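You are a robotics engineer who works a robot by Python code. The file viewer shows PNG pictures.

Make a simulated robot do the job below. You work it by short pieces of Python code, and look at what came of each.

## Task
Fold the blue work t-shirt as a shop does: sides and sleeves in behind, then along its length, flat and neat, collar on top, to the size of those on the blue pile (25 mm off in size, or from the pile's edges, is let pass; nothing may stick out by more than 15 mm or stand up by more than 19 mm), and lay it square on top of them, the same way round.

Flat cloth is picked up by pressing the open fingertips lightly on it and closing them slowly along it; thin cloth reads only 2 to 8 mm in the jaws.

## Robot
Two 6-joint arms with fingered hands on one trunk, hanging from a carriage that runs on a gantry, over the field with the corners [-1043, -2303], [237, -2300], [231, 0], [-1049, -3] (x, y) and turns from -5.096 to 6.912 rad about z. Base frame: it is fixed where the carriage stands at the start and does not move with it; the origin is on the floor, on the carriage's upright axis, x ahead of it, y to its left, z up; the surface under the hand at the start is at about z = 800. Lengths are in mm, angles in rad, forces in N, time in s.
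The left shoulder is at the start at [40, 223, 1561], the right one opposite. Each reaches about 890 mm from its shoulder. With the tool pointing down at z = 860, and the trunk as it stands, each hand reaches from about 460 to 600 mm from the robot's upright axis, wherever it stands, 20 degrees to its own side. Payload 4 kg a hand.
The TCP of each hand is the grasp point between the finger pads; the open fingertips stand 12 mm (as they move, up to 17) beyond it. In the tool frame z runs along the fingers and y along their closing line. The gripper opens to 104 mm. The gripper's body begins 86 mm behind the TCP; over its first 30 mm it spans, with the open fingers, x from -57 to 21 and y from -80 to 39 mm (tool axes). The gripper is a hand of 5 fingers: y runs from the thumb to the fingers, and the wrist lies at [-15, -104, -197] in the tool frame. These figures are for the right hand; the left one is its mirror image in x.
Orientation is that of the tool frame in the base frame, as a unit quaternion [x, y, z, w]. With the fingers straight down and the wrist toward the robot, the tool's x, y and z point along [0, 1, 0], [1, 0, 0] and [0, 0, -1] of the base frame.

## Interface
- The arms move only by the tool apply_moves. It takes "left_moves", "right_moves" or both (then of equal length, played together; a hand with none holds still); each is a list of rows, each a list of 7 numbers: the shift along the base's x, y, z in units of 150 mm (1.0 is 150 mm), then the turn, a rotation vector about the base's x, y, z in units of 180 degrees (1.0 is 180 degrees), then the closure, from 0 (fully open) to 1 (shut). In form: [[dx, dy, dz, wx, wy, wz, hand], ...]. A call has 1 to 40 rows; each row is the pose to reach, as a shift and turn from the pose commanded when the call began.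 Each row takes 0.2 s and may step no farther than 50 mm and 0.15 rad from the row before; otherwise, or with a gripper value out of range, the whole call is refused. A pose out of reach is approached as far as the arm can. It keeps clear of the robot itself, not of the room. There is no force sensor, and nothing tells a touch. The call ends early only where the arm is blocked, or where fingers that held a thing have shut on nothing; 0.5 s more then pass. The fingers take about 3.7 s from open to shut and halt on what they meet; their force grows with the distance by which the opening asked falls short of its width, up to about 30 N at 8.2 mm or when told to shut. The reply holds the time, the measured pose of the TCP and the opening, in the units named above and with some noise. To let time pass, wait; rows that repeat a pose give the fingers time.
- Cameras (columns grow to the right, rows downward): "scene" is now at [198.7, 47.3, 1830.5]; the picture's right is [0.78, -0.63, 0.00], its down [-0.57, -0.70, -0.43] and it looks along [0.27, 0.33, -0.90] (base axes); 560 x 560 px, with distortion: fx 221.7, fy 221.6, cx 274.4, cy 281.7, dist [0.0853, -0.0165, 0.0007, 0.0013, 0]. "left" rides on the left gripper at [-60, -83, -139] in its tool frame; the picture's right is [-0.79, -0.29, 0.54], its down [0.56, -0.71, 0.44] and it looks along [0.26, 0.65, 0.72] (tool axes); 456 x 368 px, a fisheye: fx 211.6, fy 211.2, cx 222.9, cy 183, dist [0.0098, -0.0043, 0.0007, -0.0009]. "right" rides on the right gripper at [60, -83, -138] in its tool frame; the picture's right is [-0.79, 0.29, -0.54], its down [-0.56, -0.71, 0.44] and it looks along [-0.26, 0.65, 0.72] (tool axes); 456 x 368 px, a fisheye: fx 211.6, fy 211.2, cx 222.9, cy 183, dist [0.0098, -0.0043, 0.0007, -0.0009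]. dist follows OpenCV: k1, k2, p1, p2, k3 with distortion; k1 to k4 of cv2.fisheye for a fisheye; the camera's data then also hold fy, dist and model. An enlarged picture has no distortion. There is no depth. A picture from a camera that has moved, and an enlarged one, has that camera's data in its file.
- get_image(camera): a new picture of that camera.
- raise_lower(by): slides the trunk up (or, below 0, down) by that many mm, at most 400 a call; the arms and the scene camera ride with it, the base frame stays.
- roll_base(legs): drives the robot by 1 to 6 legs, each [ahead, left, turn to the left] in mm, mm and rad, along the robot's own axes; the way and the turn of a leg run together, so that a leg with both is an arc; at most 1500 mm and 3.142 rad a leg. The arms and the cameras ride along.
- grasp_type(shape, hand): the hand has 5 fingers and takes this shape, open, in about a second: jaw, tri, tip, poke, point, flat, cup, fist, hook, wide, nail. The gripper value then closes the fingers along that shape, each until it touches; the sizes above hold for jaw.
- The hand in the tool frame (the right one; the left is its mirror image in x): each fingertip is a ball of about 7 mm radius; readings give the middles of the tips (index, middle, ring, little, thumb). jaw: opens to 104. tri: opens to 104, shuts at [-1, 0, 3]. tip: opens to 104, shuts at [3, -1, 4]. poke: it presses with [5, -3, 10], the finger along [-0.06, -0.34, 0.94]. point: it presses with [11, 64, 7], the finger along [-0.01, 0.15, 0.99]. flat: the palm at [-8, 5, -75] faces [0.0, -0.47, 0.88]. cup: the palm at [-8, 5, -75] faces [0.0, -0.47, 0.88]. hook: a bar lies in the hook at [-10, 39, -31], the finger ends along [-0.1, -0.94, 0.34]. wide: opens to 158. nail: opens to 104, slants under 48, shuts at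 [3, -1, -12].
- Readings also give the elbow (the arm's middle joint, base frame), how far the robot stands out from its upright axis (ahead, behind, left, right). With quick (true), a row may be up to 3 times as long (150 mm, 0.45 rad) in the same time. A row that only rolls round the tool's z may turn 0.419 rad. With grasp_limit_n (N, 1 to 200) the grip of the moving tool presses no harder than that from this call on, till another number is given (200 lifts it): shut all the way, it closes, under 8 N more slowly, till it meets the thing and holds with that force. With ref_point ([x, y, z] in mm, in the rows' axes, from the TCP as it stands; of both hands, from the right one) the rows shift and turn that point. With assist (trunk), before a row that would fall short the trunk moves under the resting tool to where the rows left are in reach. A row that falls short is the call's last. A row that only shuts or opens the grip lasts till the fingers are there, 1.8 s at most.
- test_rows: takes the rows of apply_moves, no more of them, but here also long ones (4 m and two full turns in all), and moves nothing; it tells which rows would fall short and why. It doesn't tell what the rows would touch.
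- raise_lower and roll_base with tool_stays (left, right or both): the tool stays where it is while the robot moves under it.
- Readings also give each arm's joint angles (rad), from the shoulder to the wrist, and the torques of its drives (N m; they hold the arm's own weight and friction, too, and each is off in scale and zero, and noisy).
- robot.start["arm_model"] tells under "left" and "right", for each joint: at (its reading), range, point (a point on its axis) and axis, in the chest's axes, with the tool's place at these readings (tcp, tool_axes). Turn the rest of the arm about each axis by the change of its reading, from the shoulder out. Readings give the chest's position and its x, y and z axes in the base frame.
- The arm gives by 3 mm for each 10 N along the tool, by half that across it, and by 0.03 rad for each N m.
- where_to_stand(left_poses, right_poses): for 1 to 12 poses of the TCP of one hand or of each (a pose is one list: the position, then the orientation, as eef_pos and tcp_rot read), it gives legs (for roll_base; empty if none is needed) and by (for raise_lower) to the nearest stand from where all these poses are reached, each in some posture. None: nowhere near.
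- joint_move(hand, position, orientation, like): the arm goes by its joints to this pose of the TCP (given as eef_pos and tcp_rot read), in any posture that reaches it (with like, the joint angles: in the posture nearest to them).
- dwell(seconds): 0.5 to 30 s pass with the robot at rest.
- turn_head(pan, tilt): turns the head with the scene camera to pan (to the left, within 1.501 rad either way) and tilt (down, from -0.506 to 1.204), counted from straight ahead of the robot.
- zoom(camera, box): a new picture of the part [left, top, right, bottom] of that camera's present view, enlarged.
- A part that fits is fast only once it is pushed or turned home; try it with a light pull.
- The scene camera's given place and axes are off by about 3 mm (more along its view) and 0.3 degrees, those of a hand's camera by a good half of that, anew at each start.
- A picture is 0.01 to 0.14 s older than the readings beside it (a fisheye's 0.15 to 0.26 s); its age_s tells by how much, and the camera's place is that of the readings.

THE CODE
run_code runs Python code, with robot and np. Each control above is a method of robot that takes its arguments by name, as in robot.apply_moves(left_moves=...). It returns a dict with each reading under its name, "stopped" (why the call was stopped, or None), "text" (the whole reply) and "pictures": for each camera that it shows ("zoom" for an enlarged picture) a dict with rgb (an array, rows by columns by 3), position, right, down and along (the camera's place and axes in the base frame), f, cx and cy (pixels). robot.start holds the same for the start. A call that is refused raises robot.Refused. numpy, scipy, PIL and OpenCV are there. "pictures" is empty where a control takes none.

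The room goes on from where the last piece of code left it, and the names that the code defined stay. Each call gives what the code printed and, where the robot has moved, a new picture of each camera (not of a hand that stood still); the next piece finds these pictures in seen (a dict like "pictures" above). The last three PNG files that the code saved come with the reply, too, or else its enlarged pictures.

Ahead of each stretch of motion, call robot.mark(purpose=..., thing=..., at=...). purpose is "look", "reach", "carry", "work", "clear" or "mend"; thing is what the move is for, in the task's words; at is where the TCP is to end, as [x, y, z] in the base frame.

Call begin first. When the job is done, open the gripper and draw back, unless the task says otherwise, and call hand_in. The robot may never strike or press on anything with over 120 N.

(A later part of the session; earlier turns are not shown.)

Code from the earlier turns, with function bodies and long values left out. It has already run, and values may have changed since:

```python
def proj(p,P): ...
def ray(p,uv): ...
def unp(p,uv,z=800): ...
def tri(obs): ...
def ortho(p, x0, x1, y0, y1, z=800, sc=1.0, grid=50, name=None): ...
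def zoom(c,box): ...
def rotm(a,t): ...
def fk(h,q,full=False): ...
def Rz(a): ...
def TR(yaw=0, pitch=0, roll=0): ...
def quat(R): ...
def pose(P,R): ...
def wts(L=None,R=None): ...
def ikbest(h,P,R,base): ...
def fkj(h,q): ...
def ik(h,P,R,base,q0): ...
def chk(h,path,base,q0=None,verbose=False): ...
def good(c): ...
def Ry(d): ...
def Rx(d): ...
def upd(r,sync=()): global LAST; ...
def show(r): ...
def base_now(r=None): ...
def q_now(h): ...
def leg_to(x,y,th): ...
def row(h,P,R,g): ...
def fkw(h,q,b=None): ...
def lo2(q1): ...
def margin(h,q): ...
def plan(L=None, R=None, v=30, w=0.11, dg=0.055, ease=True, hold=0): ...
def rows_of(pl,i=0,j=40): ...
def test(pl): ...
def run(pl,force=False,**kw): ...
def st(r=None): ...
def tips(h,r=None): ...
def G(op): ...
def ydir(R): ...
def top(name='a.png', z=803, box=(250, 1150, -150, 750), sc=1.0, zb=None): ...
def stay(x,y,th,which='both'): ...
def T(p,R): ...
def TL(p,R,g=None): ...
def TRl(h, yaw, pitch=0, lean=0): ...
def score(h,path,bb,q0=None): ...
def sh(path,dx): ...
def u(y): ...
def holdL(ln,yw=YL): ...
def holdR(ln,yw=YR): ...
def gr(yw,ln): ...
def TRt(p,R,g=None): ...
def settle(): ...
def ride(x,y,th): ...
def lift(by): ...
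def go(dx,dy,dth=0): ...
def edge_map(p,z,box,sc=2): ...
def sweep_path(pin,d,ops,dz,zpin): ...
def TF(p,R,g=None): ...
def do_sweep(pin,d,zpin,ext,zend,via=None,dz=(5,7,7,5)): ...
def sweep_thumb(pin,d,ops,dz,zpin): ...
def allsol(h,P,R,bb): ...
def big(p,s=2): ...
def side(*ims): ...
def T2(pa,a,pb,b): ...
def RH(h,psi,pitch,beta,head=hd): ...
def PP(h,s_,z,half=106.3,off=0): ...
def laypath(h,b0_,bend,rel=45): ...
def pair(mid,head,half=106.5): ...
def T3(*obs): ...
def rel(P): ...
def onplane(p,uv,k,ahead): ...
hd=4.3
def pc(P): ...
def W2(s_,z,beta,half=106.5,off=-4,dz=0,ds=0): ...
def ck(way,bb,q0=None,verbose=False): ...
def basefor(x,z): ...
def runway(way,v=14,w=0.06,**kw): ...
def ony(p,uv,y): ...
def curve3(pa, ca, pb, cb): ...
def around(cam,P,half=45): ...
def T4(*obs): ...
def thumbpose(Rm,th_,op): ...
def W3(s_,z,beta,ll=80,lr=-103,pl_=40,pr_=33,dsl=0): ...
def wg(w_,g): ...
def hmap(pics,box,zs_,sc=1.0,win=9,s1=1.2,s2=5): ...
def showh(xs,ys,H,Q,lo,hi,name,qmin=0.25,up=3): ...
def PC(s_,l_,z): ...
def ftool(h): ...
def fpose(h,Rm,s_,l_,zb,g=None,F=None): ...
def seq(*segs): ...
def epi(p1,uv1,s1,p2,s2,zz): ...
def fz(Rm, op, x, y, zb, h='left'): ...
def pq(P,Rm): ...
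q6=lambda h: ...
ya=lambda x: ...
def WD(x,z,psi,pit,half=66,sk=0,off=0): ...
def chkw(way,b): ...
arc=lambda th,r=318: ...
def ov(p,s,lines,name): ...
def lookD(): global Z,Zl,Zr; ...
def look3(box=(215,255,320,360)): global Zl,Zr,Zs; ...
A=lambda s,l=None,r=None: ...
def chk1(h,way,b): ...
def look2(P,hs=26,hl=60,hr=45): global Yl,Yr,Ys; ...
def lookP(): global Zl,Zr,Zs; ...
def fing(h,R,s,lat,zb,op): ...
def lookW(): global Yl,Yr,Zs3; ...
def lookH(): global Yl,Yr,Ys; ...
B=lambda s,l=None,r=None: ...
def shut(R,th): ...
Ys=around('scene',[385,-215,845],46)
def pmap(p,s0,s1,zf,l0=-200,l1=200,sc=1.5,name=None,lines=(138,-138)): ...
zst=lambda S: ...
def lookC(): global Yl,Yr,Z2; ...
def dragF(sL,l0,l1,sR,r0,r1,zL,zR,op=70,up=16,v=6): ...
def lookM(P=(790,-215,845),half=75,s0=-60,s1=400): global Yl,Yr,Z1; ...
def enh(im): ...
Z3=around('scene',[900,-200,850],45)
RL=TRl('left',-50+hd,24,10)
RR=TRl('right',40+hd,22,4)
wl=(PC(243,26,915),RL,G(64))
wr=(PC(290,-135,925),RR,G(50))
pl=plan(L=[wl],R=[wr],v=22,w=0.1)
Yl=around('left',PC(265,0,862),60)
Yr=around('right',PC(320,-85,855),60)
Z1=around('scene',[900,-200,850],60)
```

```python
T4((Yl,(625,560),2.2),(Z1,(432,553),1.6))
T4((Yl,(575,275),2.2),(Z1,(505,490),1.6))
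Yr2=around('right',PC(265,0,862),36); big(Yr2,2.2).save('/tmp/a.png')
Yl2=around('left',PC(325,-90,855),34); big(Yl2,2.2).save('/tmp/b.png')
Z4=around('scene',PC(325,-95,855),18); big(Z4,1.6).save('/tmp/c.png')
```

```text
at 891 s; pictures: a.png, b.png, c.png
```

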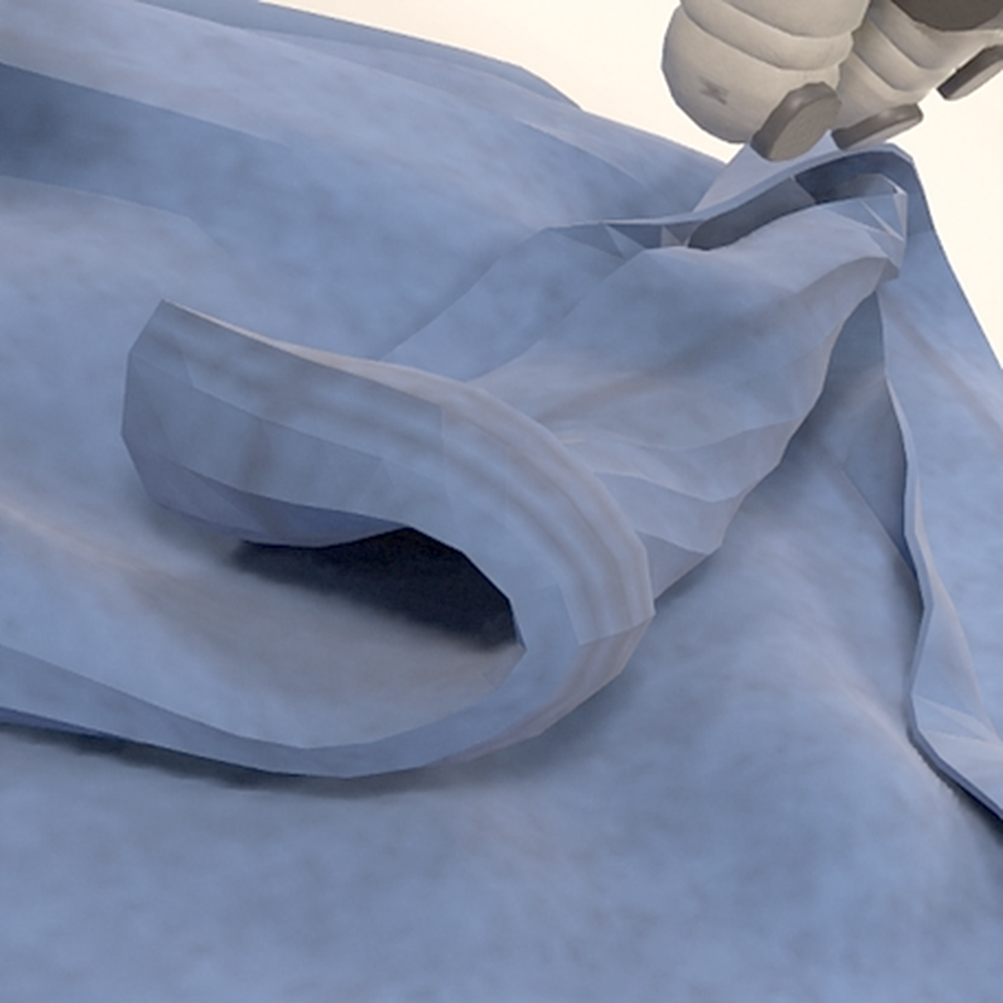

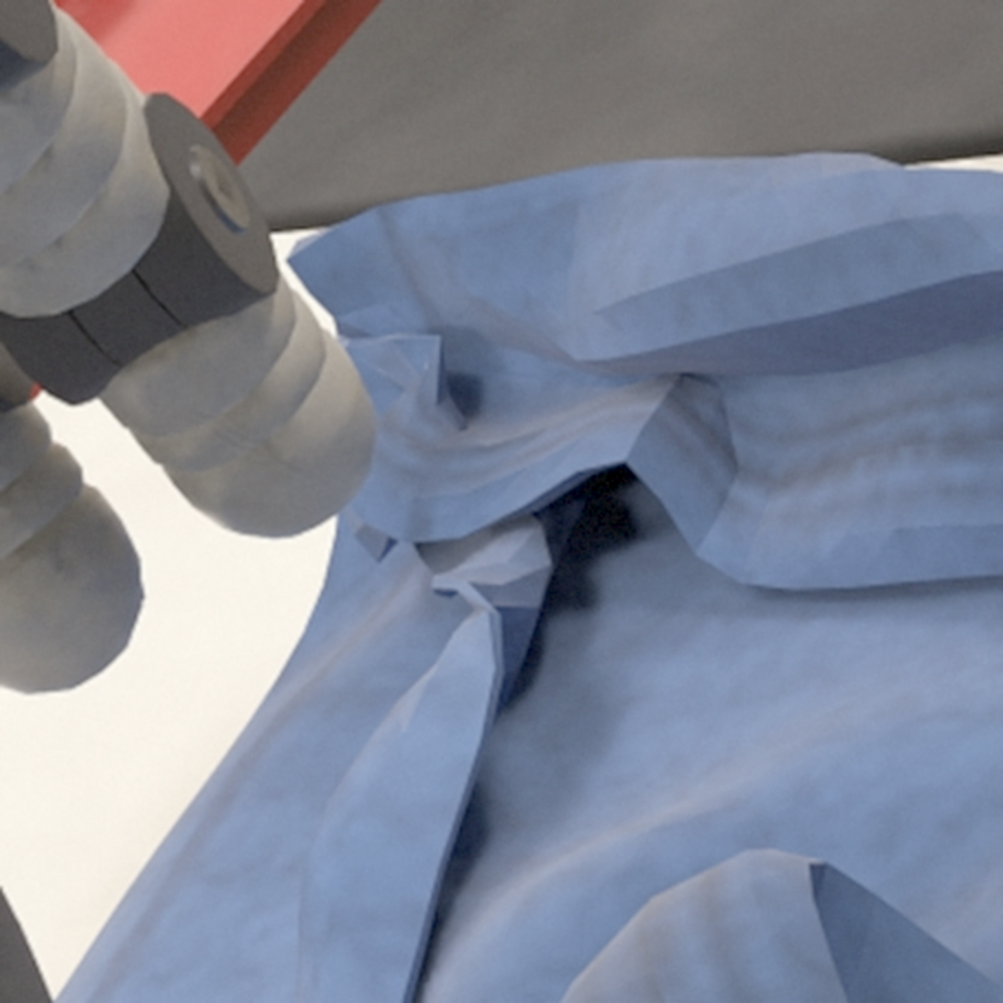

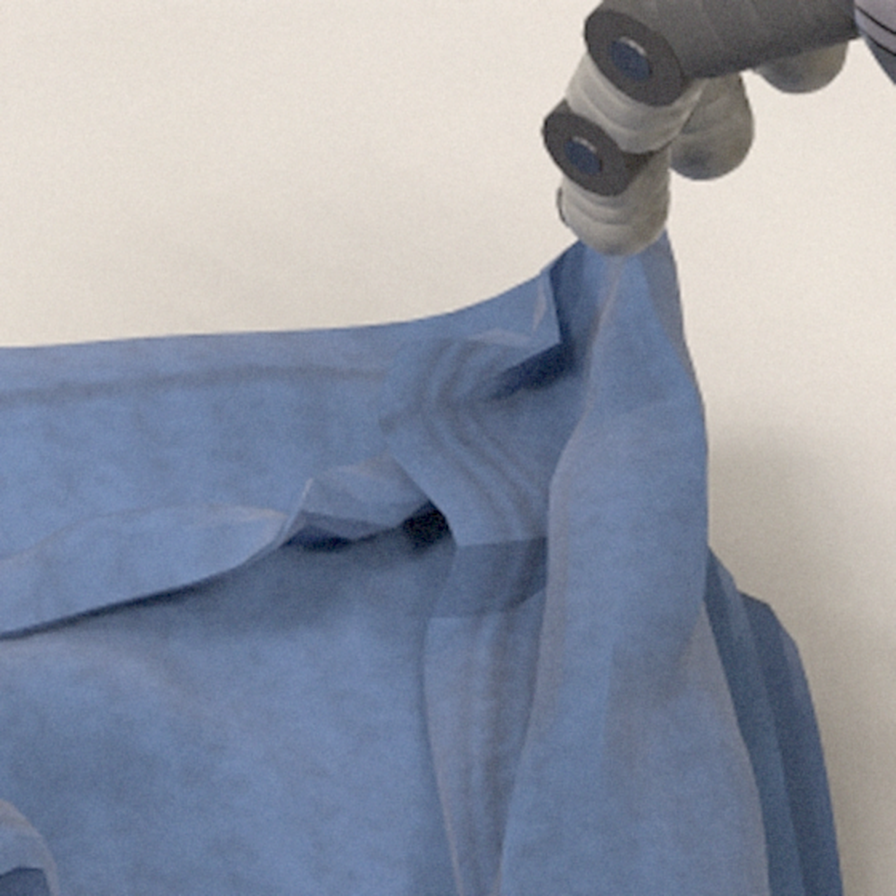

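```python
def TP(name,*obs):
    P,e=T4(*obs); print(name,'base',P,'pile',np.round(pc(P),1),'e',e); return P
TP('ltip',(Yl,(625,560),2.2),(Z1,(432,553),1.6))
TP('ltip top',(Yl,(610,527),2.2),(Yr2,(165,300),2.2))
TP('ltip top',(Z1,(424,547),1.6),(Yr2,(165,300),2.2))
TP('nose',(Yl,(592,279),2.2),(Yr2,(580,640),2.2))
TP('nose',(Z1,(515,497),1.6),(Yr2,(580,640),2.2))
TP('hump',(Yl2,(628,462),2.2),(Z4,(456,545),1.6))
TP('hump foot',(Yl2,(700,555),2.2),(Z4,(428,617),1.6))
TP('seam end',(Yl2,(420,540),2.2),(Z4,(385,440),1.6))
TP('corner',(Yl2,(290,258),2.2),(Yr,(865,497),2.2))
TP('inner hem pt',(Yl2,(435,585),2.2),(Z4,(308,482),1.6))
```

```text
ltip base [ 837.6 -193.7  861.2] pile [235.3  13.7 861.2] e 3.8
ltip top base [ 831.2 -190.4  874. ] pile [229.2  17.5 874. ] e 1.2
ltip top base [ 832.1 -191.2  875.6] pile [230.   16.6 875.6] e 6.9
nose base [ 858.4 -232.4  870.3] pile [253.1 -26.5 870.3] e 4.6
nose base [ 860.5 -231.4  870.7] pile [255.3 -25.6 870.7] e 5.1
hump base [ 917.4 -293.2  858.2] pile [307.4 -91.5 858.2] e 1.3
hump foot base [ 910.9 -289.2  849.2] pile [301.2 -87.  849.2] e 0.7
seam end base [ 939.2 -283.4  856.2] pile [329.9 -83.4 856.2] e 6.0
corner base [ 970.7 -313.4  872. ] pile [ 359.  -115.6  872. ] e 5.3
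inner hem pt base [ 927.7 -271.9  860.6] pile [319.3 -71.  860.6] e 2.4
at 891 s; pictures: none, as the robot has not moved
```

```python
RL1=TRl('left',-60+hd,12,4)
w0=thumbpose(RL1,PC(219,35,880),82); w1=thumbpose(RL1,PC(220,33,861),81); w2=thumbpose(RL1,PC(243,-7,862),34); w3=shut(RL1,PC(260,-37,866))
chk1('left',[w0,w1,w2,w3],base_now())
pl=seq(dict(L=[w0,w1],v=12,w=0.08),dict(L=[w2],v=6,dg=0.05))
print(test(seq(dict(L=[w0,w1],v=12,w=0.08),dict(L=[w2,w3],v=6,dg=0.05))))
robot.mark(purpose='reach',thing='left hem tail of the blue t-shirt',at=[float(v) for v in w2[0]])
run(pl); st(); print(np.round([pc(p) for p in tips('left')]))
Yl=around('left',PC(255,-20,868),60); Yr=around('right',PC(255,-20,868),55)
big(Yl,2).save('/tmp/a.png'); big(Yr,2).save('/tmp/b.png')
```

```text
left [ 847. -213.  893.] e 0.2 [ 0.65 -0.31  1.35  0.44 -1.51 -0.81] elb [ 481. -118.  993.] wr [ 790.  -78. 1063.]
left [ 847. -214.  874.] e 0.0 [ 0.64 -0.31  1.31  0.45 -1.46 -0.84] elb [ 478. -116.  990.] wr [ 791.  -80. 1044.]
left [ 860. -233.  870.] e 0.0 [ 0.69 -0.33  1.21  0.43 -1.4  -0.84] elb [ 488. -123. 1002.] wr [ 804.  -99. 1040.]
left [ 870. -248.  871.] e 0.0 [ 0.73 -0.35  1.13  0.42 -1.35 -0.84] elb [ 496. -129. 1013.] wr [ 813. -114. 1040.]
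["left hand would fall short: row 16, 17, 18, 19, 20, 21, 22, 23, 24 (row 16: the arm would meet the robot's body; short by 4.0 mm and 0.0 rad; another posture of the arm reaches the last pose; with assist the robot looks for a place from which the rows are in reach)"]
NOT RUN ["left hand would fall short: row 17, 18 (row 17: the arm would meet the robot's body; short by 5.0 mm and 0.0 rad; another posture of the arm reaches the last pose; with assist the robot looks for a place from which the rows are in reach)"]
Traceback (most recent call last):
  File "code357", line 7, in <module>
    run(pl); st(); print(np.round([pc(p) for p in tips('left')]))
    ~~~^^^^
  File "code19", line 37, in run
    print('NOT RUN',t);raise RuntimeError('short')
                       ^^^^^^^^^^^^^^^^^^^^^^^^^^^
RuntimeError: short
at 891 s; pictures: scene
```

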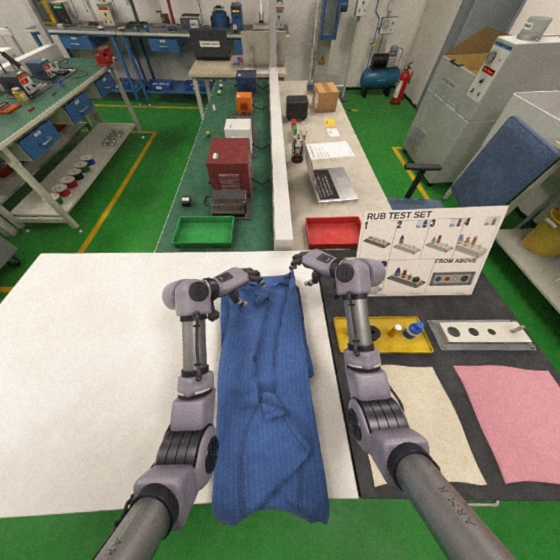

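```python
RL1=TRl('left',-63+hd,17,8)
w0=thumbpose(RL1,PC(220,36,880),82); w1=thumbpose(RL1,PC(221,34,861),81); w2=thumbpose(RL1,PC(242,-6,861),34); w3=shut(RL1,PC(257,-36,865))
chk1('left',[w0,w1,w2,w3],base_now())
wr=(PC(280,-180,922),None,None)
print(test(seq(dict(L=[w0,w1],R=[wr,wr],v=12,w=0.08),dict(L=[w2,w3],R=[wr,wr],v=6,dg=0.05))))
pl=seq(dict(L=[w0,w1],R=[wr,wr],v=12,w=0.08),dict(L=[w2],R=[wr],v=6,dg=0.05))
robot.mark(purpose='reach',thing='left hem tail of the blue t-shirt',at=[float(v) for v in w2[0]])
run(pl); st(); print(np.round([pc(p) for p in tips('left')]))
Yl=around('left',PC(255,-20,868),60); Yr=around('right',PC(255,-20,868),50)
big(Yl,2).save('/tmp/a.png'); big(Yr,2).save('/tmp/b.png')
```

```text
left [ 845. -212.  897.] e 0.2 [ 0.67 -0.25  1.32  0.64 -1.52 -0.83] elb [487. -94. 992.] wr [ 800.  -56. 1051.]
left [ 846. -213.  878.] e 0.0 [ 0.66 -0.24  1.28  0.64 -1.48 -0.86] elb [485. -93. 990.] wr [ 801.  -58. 1032.]
left [ 858. -232.  871.] e 0.0 [ 0.71 -0.27  1.17  0.63 -1.42 -0.89] elb [ 495. -101. 1002.] wr [ 813.  -77. 1025.]
left [ 867. -247.  870.] e 0.0 [ 0.74 -0.29  1.09  0.61 -1.37 -0.9 ] elb [ 502. -107. 1012.] wr [ 822.  -92. 1024.]
['every row is in reach']
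left pos [858.1, -232.4, 871.1] err [ 0.  -0.1 -0.1] open 33.8 q [0.702, -0.271, 0.0, 1.178, 0.62, -1.415, -0.885] tq [22.83, -4.82, 0.06, 11.22, 0.2, 0.47, -0.01]
right pos [897.1, -383.8, 921.7] err [ 0.4 -0.3 -0.3] open 49.9 q [0.559, 0.105, 0.0, 1.564, 0.768, -1.307, -0.585] tq [13.69, 1.89, 0.06, 6.37, 0.13, 0.97, 0.2]
base [ 2.2710e+02 -2.5380e+02  7.5000e-02  1.2343e+03] t 895.4
[[256. -52. 875.]
 [273. -43. 873.]
 [288. -35. 873.]
 [307. -24. 883.]
 [242.  -6. 862.]]
at 895 s; pictures: scene, right, left, a.png, b.png
```

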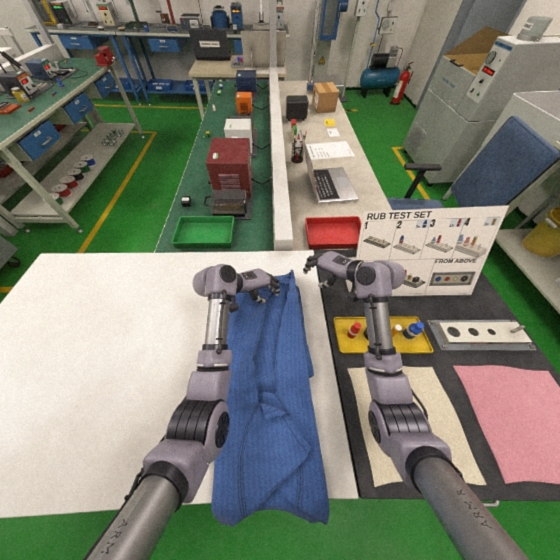

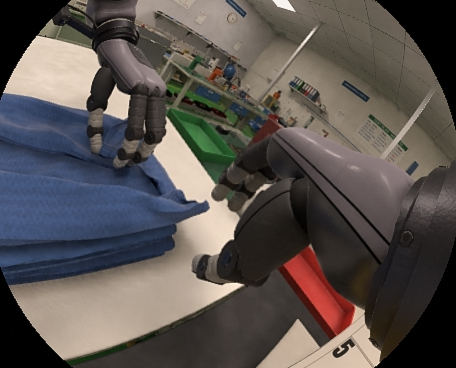

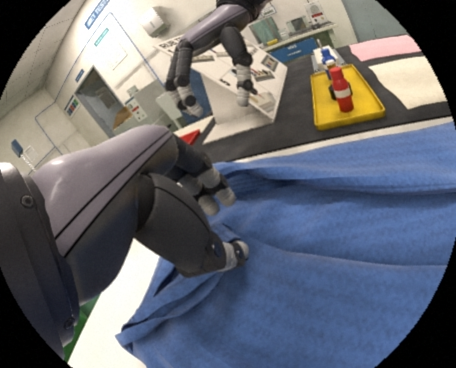

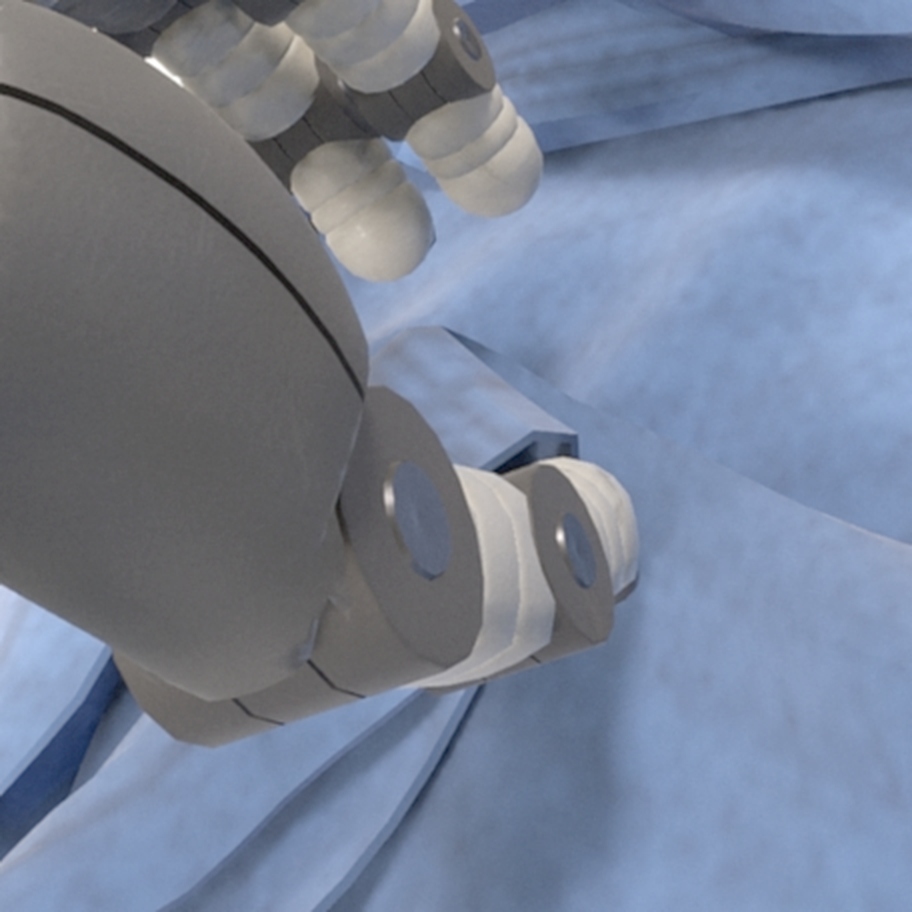

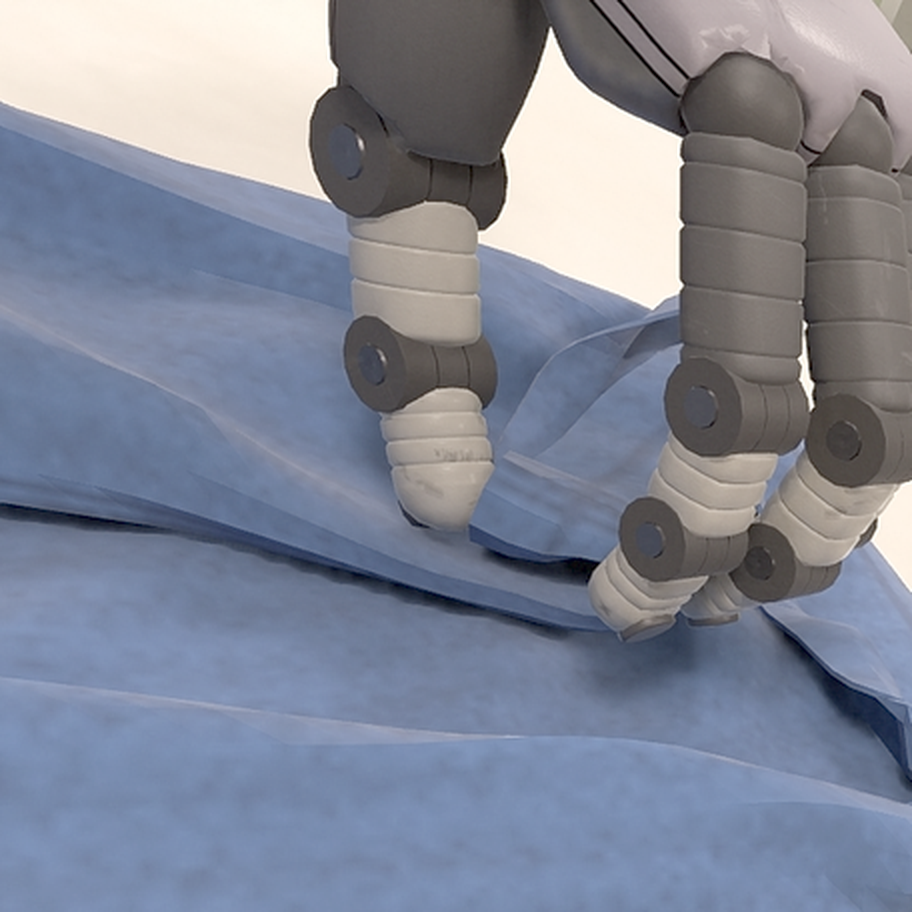

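```python
TP('tip',(Yl,(577,435),2),(Yr,(505,455),2))
TP('tip2',(Yl,(577,452),2),(Yr,(470,532),2))
Z1=around('scene',PC(270,-20,860),24); big(Z1,1.7).save('/tmp/a.png')
for z in (860,865,870): print(z,np.round(pc(unp(Yl,np.array([443,327])/2,z))))
```

```text
tip base [ 845.8 -221.8  872.2] pile [241.4 -14.9 872.2] e 21.1
tip2 base [ 847.5 -225.7  859.9] pile [242.8 -19.  859.9] e 2.5
860 [269. -40. 860.]
865 [265. -36. 865.]
870 [260. -32. 870.]
at 895 s; pictures: a.png
```

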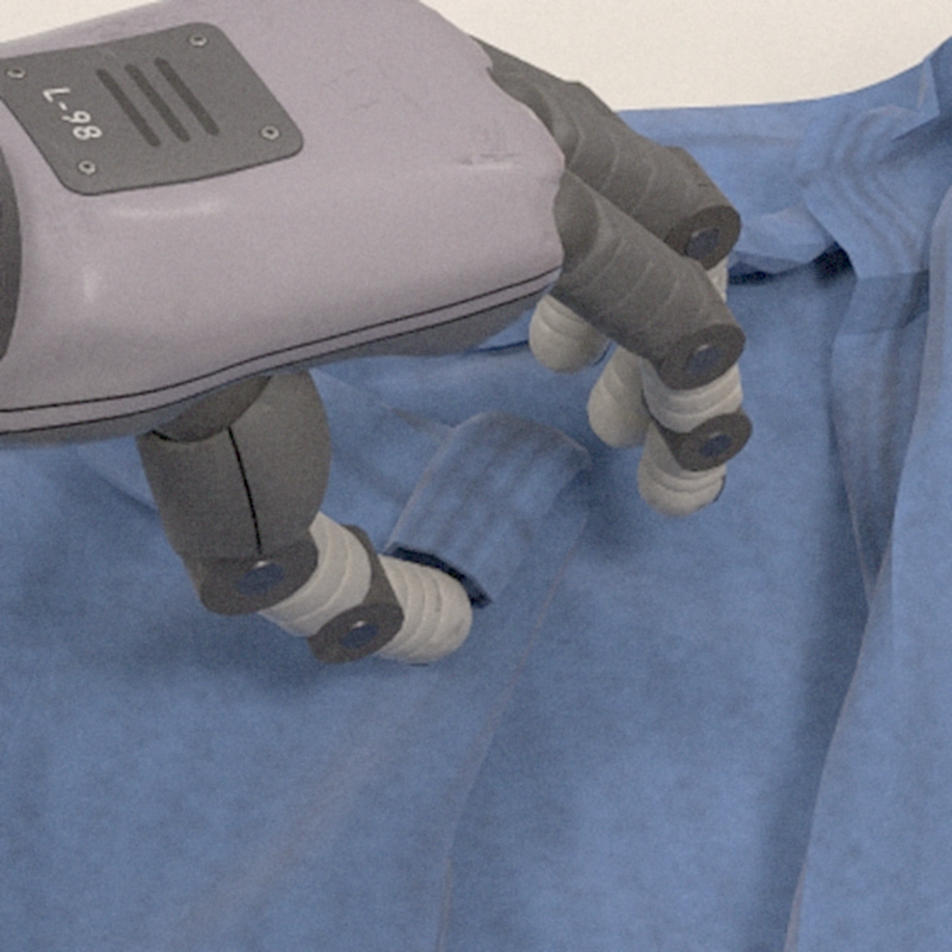

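```python
RL2=TRl('left',-52+hd,20,9)
w2=thumbpose(RL2,PC(262,-15,860),26); w3=shut(RL2,PC(279,-27,861))
print(np.round([pc(w2[0]+RL2@np.array(v)) for v in ([-8,21,4],[10,21,4],[28,21,0])]))
pl=plan(L=[w2,w3],v=6,w=0.05,dg=0.05,hold=2)
print(test(pl))
robot.mark(purpose='reach',thing='left hem tail of the blue t-shirt',at=[float(v) for v in w3[0]])
run(pl); st(); print(np.round([pc(p) for p in tips('left')]))
look2(PC(285,-28,864),24,55,45)
```

```text
[[280. -51. 875.]
 [294. -41. 872.]
 [309. -29. 873.]]
['every row is in reach']
left pos [888.6, -235.7, 867.0] err [-0.4 -0.2  0.5] open 2.3 q [0.7, -0.279, 0.0, 1.131, 0.588, -1.223, -0.792] tq [23.4, -4.67, -0.01, 11.3, 0.18, 0.53, 0.06]
right pos [897.1, -383.8, 921.7] err [ 0.4 -0.3 -0.3] open 49.9 q [0.559, 0.105, 0.0, 1.564, 0.768, -1.307, -0.585] tq [14.08, 1.94, -0.37, 6.18, 0.02, 1.09, 0.21]
base [ 2.2710e+02 -2.5370e+02  7.5000e-02  1.2343e+03] t 898.8
[[284. -43. 867.]
 [293. -28. 865.]
 [306. -19. 862.]
 [320.  -6. 874.]
 [285. -36. 872.]]
at 899 s; pictures: scene, left, a.png, b.png
```

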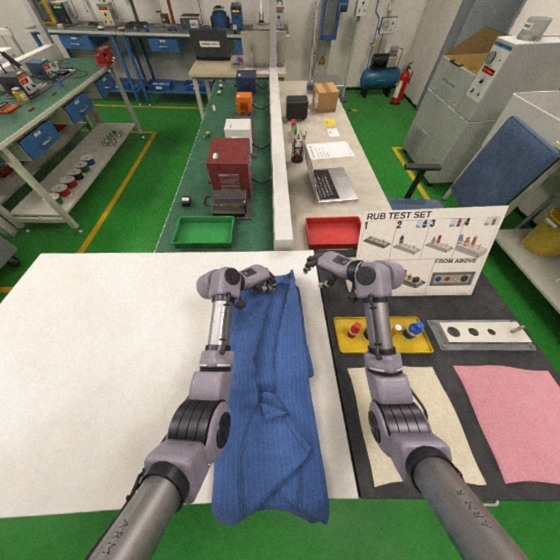

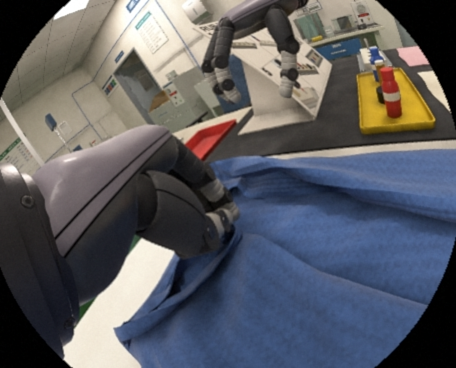

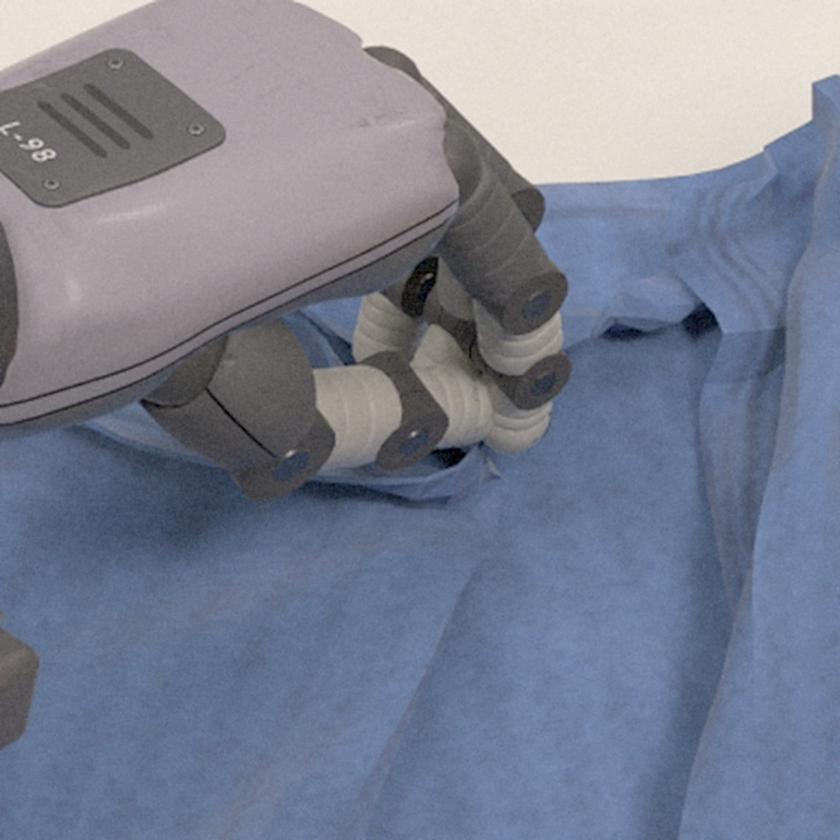

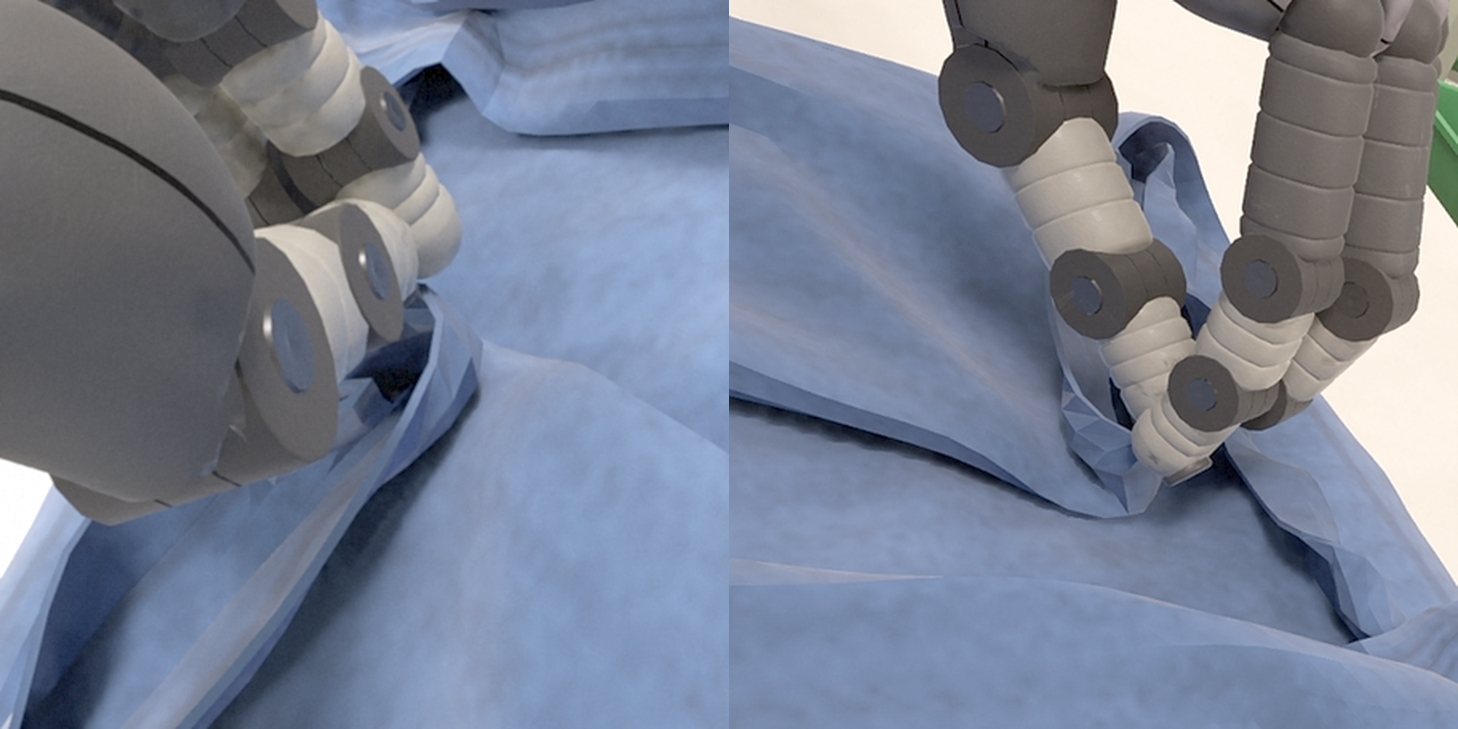

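```python
RL3=TRl('left',-50+hd,26,8)
w=(PC(308,-15,892),RL3,None)
robot.mark(purpose='work',thing='left side flap of the blue t-shirt',at=[float(v) for v in w[0]])
run(plan(L=[w],v=8,w=0.05)); st()
look2(PC(305,0,870),34,70,60)
```

```text
left pos [912.2, -216.8, 891.9] err [-0.1  0.1 -0.1] open 0.2 q [0.719, -0.229, 0.0, 1.147, 0.682, -1.161, -0.808] tq [23.5, -3.73, 0.01, 11.97, 0.18, 0.64, -0.01]
right pos [897.0, -383.8, 921.7] err [ 0.3 -0.3 -0.3] open 49.9 q [0.559, 0.105, 0.0, 1.564, 0.768, -1.307, -0.585] tq [13.91, 1.62, -0.48, 6.82, -0.05, 0.88, 0.14]
base [ 2.2700e+02 -2.5380e+02  7.5000e-02  1.2343e+03] t 900.5
at 900 s; pictures: scene, left, a.png, b.png
```

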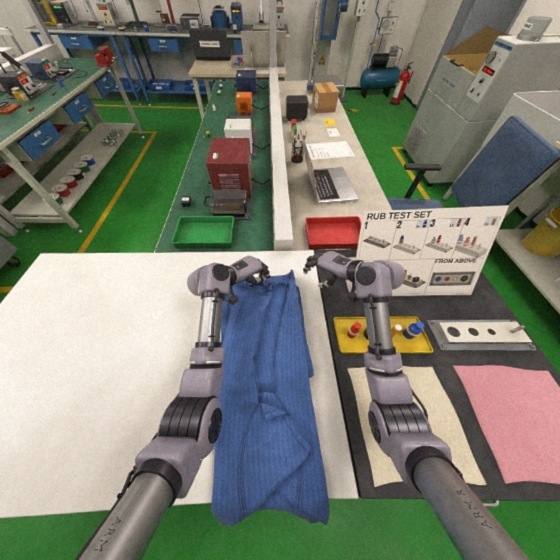

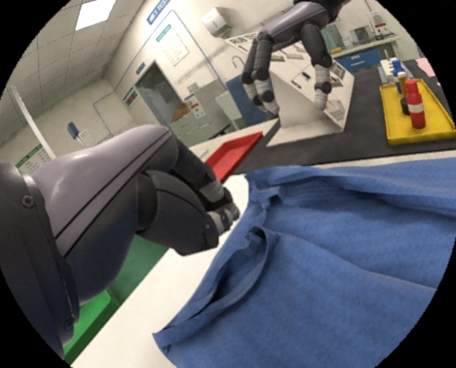

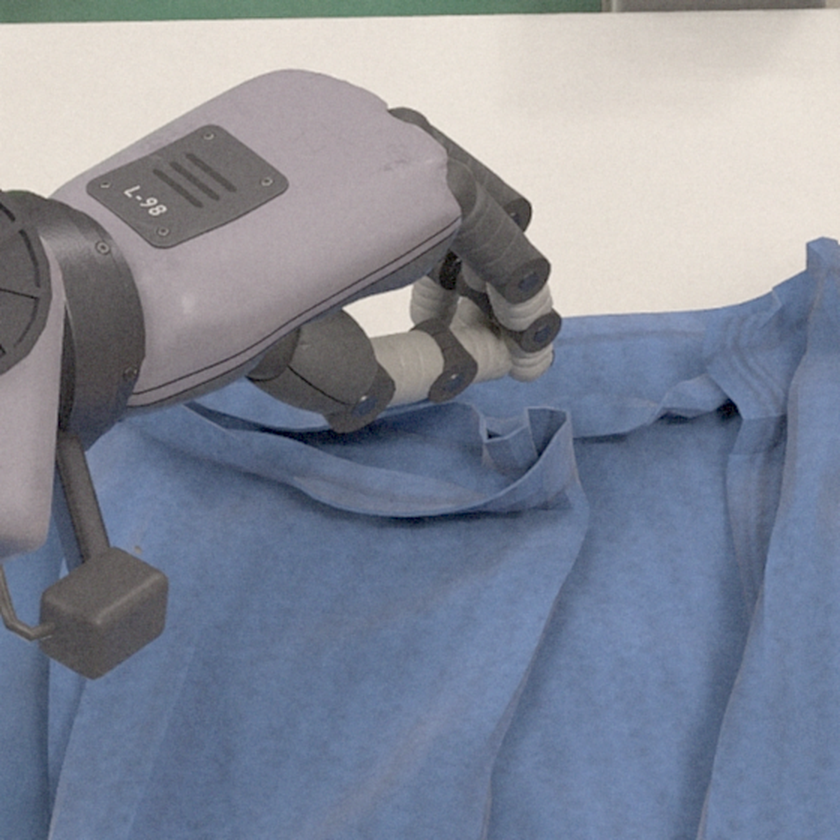

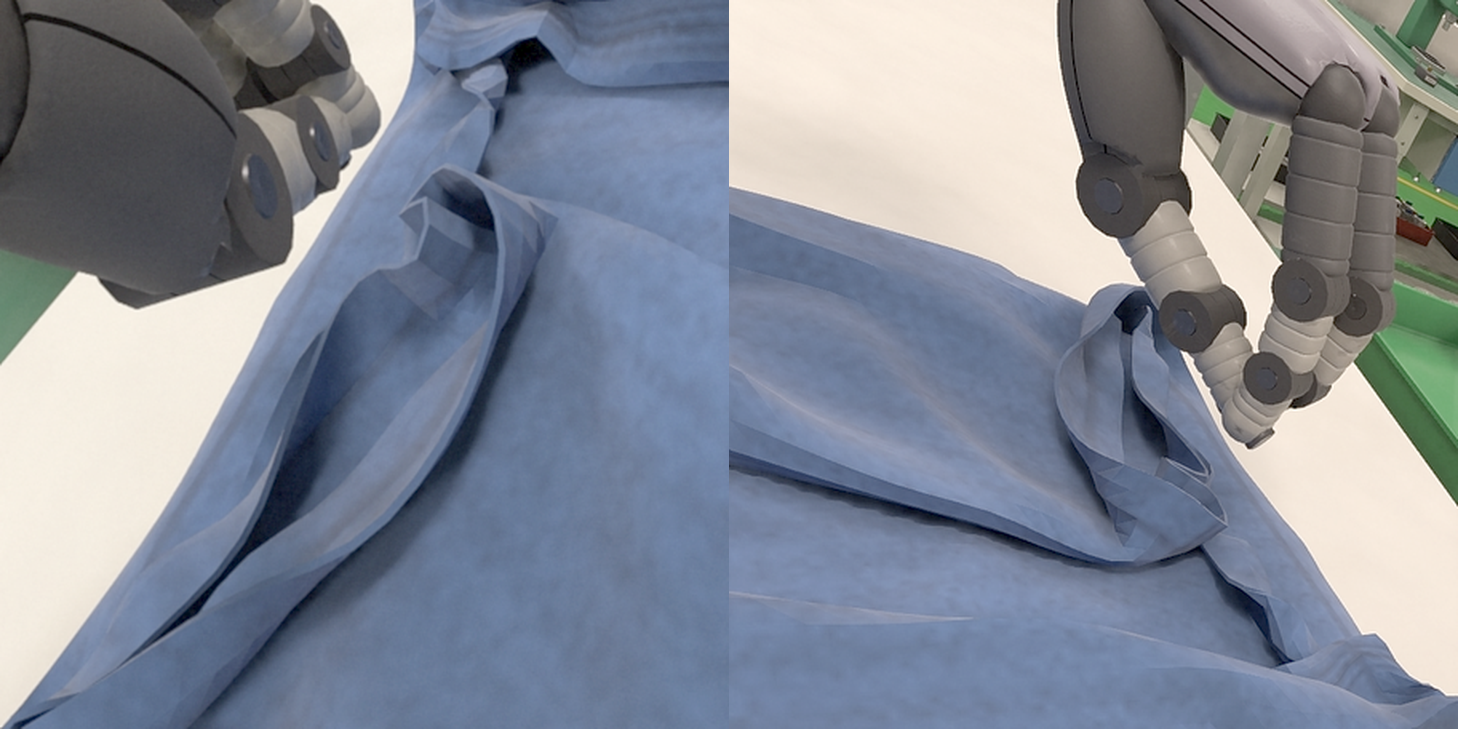

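```python
TP('rim right',(Ys,(570,412),1.5),(Yl,(478,176),1.6))
TP('rim far',(Ys,(527,408),1.5),(Yl,(442,167),1.6))
TP('rim inner',(Ys,(480,415),1.5),(Yl,(400,213),1.6))
TP('rim far R',(Ys,(527,408),1.5),(Yr,(1226-729,523),1.6))
TP('base',(Ys,(570,507),1.5),(Yl,(557,220),1.6))
TP('base R',(Yr,(1122-729,545),1.6),(Yl,(557,220),1.6))
TP('near rim',(Ys,(480,505),1.5),(Yl,(495,320),1.6))
for z in (858,865,872): print(z,[np.round(pc(unp(Ys,np.array(u)/1.5,z))[:2]) for u in ((570,412),(527,408),(480,415),(570,507),(480,505),(400,516),(300,480))])
```

```text
rim right base [ 913.1 -244.2  860.8] pile [306.8 -42.3 860.8] e 14.3
rim far base [ 904.8 -231.9  877.5] pile [299.4 -29.4 877.5] e 11.6
rim inner base [ 903.7 -218.1  879.1] pile [299.4 -15.6 879.1] e 6.3
rim far R base [ 923.9 -230.   854.5] pile [318.6 -29.  854.5] e 2.5
base base [ 891.6 -242.4  850.8] pile [285.5 -38.9 850.8] e 2.6
base R base [ 888.9 -241.3  851.7] pile [282.9 -37.6 851.7] e 2.1
near rim base [ 892.9 -216.4  851.6] pile [288.7 -13.1 851.6] e 1.4
858 [array([315., -42.]), array([318., -29.]), array([316., -15.]), array([282., -39.]), array([285., -13.]), array([284.,  10.]), array([299.,  38.])]
865 [array([310., -41.]), array([313., -29.]), array([312., -15.]), array([277., -38.]), array([280., -13.]), array([279.,  10.]), array([294.,  38.])]
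872 [array([305., -41.]), array([308., -29.]), array([307., -15.]), array([273., -38.]), array([276., -13.]), array([274.,  10.]), array([289.,  37.])]
at 900 s; pictures: none, as the robot has not moved
```

```python
Yl=around('left',PC(300,-22,860),34); Yr=around('right',PC(300,-22,860),24)
big(Yl,2).save('/tmp/a.png'); big(Yr,2).save('/tmp/b.png')
```

```text
at 900 s; pictures: a.png, b.png
```

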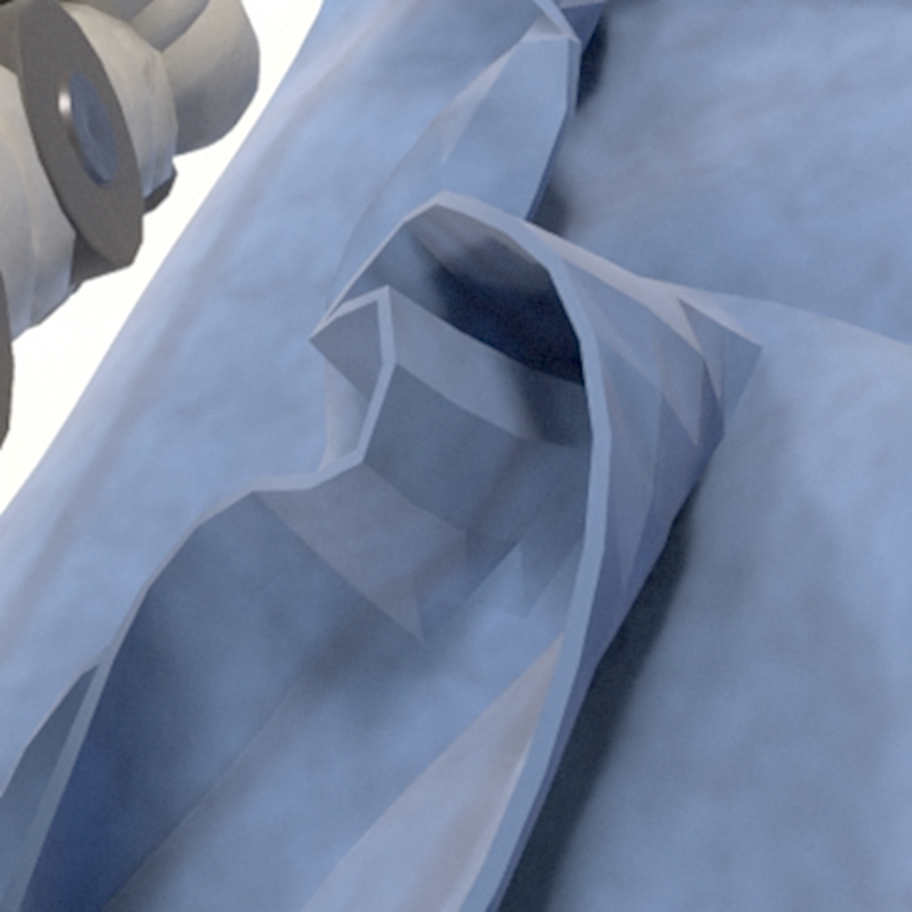

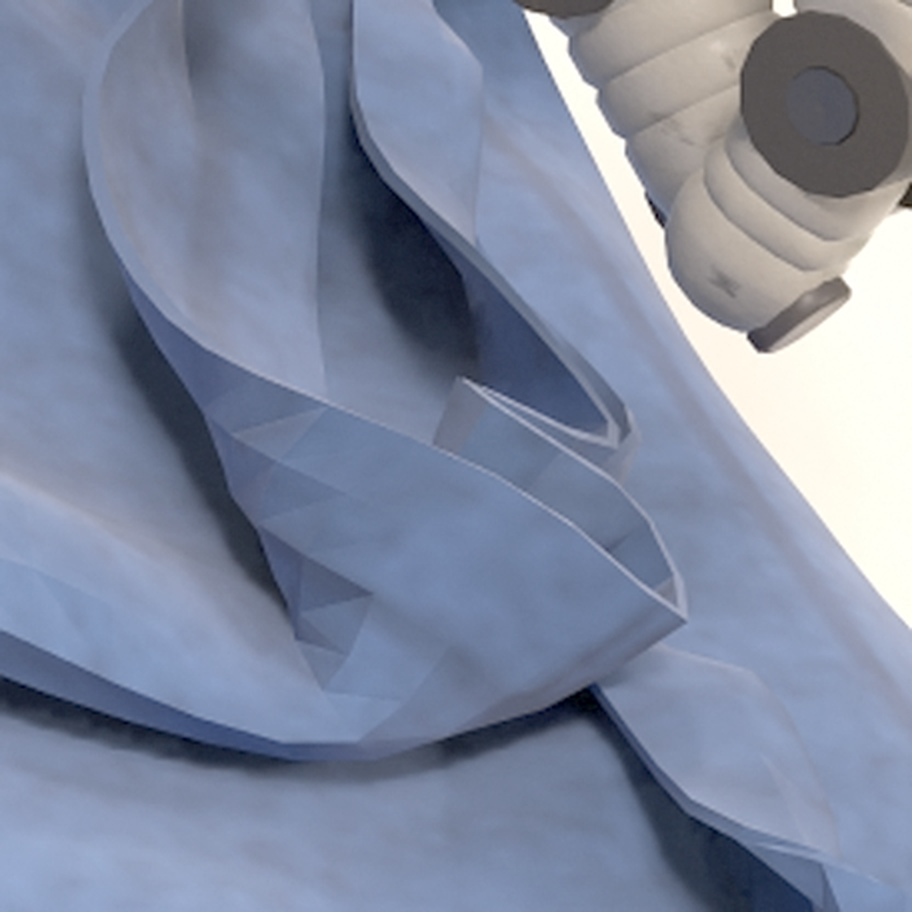

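```python
TP('rim corner',(Yl,(440,195),2),(Yr,(685,618),2))
TP('rim inner',(Yl,(312,340),2),(Yr,(462,378),2))
TP('base',(Yl,(762,348),2),(Yr,(325,688),2))
epi(Yl,(605,440),2,Yr,2,(858,862,866,870,874))
print(np.round([pc(p) for p in tips('left')]))
```

```text
rim corner base [ 913.9 -243.2  863.6] pile [307.7 -41.4 863.6] e 0.1
rim inner base [ 903.  -221.   871.6] pile [298.5 -18.4 871.6] e 25.5
base base [ 889.  -241.8  851.7] pile [282.9 -38.1 851.7] e 3.0
858 [ 893. -228.  858.] [355. 517.]
862 [ 890. -225.  862.] [321. 454.]
866 [ 886. -223.  866.] [287. 389.]
870 [ 883. -220.  870.] [252. 323.]
874 [ 880. -218.  874.] [216. 255.]
[[309. -27. 894.]
 [318. -12. 890.]
 [331.  -2. 888.]
 [344.  13. 899.]
 [310. -19. 896.]]
at 900 s; pictures: none, as the robot has not moved
```

```python
RL4=TRl('left',-42+hd,34,8)
way=[thumbpose(RL4,PC(268,14,880),44),thumbpose(RL4,PC(260,16,861),56),thumbpose(RL4,PC(275,8,858.5),56),thumbpose(RL4,PC(305,-10,857.5),56),thumbpose(RL4,PC(342,-30,855),56),thumbpose(RL4,PC(344,-28,880),56)]
chk1('left',way,base_now())
pl=seq(dict(L=way[:2],v=12,w=0.08,dg=0.07),dict(L=way[2:5],v=8),dict(L=[way[5]],v=10))
print(test(pl))
```

```text
left [ 889. -205.  899.] e 0.2 [ 0.51 -0.24  1.44  0.68 -1.07 -0.76] elb [446. -97. 958.] wr [ 761.  -52. 1001.]
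left [ 885. -206.  884.] e 0.2 [ 0.49 -0.24  1.42  0.69 -1.04 -0.79] elb [440. -97. 954.] wr [756. -54. 985.]
left [ 900. -213.  881.] e 0.0 [ 0.54 -0.24  1.33  0.71 -1.   -0.81] elb [454. -97. 964.] wr [772. -61. 983.]
left [ 931. -229.  880.] e 0.1 [ 0.66 -0.25  1.13  0.73 -0.92 -0.85] elb [483. -97. 989.] wr [803. -76. 982.]
left [ 970. -246.  878.] e 0.0 [ 0.85 -0.25  0.79  0.84 -0.78 -0.97] elb [ 526.  -92. 1036.] wr [842. -94. 979.]
left [ 972. -244.  903.] e 0.0 [ 0.84 -0.25  0.88  0.78 -0.83 -0.89] elb [ 524.  -95. 1035.] wr [ 844.  -92. 1004.]
['every row is in reach']
at 900 s; pictures: scene
```

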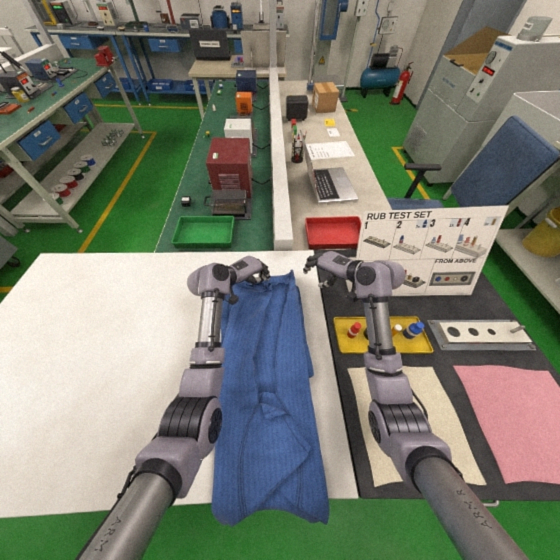

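```python
RL4=TRl('left',-42+hd,29,8)
way=[thumbpose(RL4,PC(268,14,880),44),thumbpose(RL4,PC(260,16,861),56),thumbpose(RL4,PC(275,8,858.5),56),thumbpose(RL4,PC(305,-10,857.5),56),thumbpose(RL4,PC(340,-29,855),56),thumbpose(RL4,PC(338,-24,885),56)]
pl=seq(dict(L=way[:2],v=12,w=0.08,dg=0.07),dict(L=way[2:5],v=8),dict(L=[way[5]],v=10))
robot.mark(purpose='work',thing='hem of the blue t-shirt',at=[float(v) for v in way[-1][0]])
run(pl); st()
look2(PC(315,-10,855),36,75,62)
```

```text
left pos [967.2, -241.9, 904.9] err [ 0.3 -0.3 -0.2] open 54.5 q [0.859, -0.272, 0.0, 0.885, 0.653, -0.897, -0.782] tq [26.13, -3.69, 0.05, 11.34, 0.13, 0.62, -0.03]
right pos [897.2, -383.9, 921.8] err [ 0.5 -0.4 -0.2] open 49.9 q [0.559, 0.105, 0.0, 1.564, 0.768, -1.307, -0.585] tq [13.8, 1.58, -0.28, 7.04, 0.04, 1.01, 0.26]
base [ 2.2720e+02 -2.5380e+02  7.5000e-02  1.2343e+03] t 906.2
at 906 s; pictures: scene, left, a.png, b.png
```

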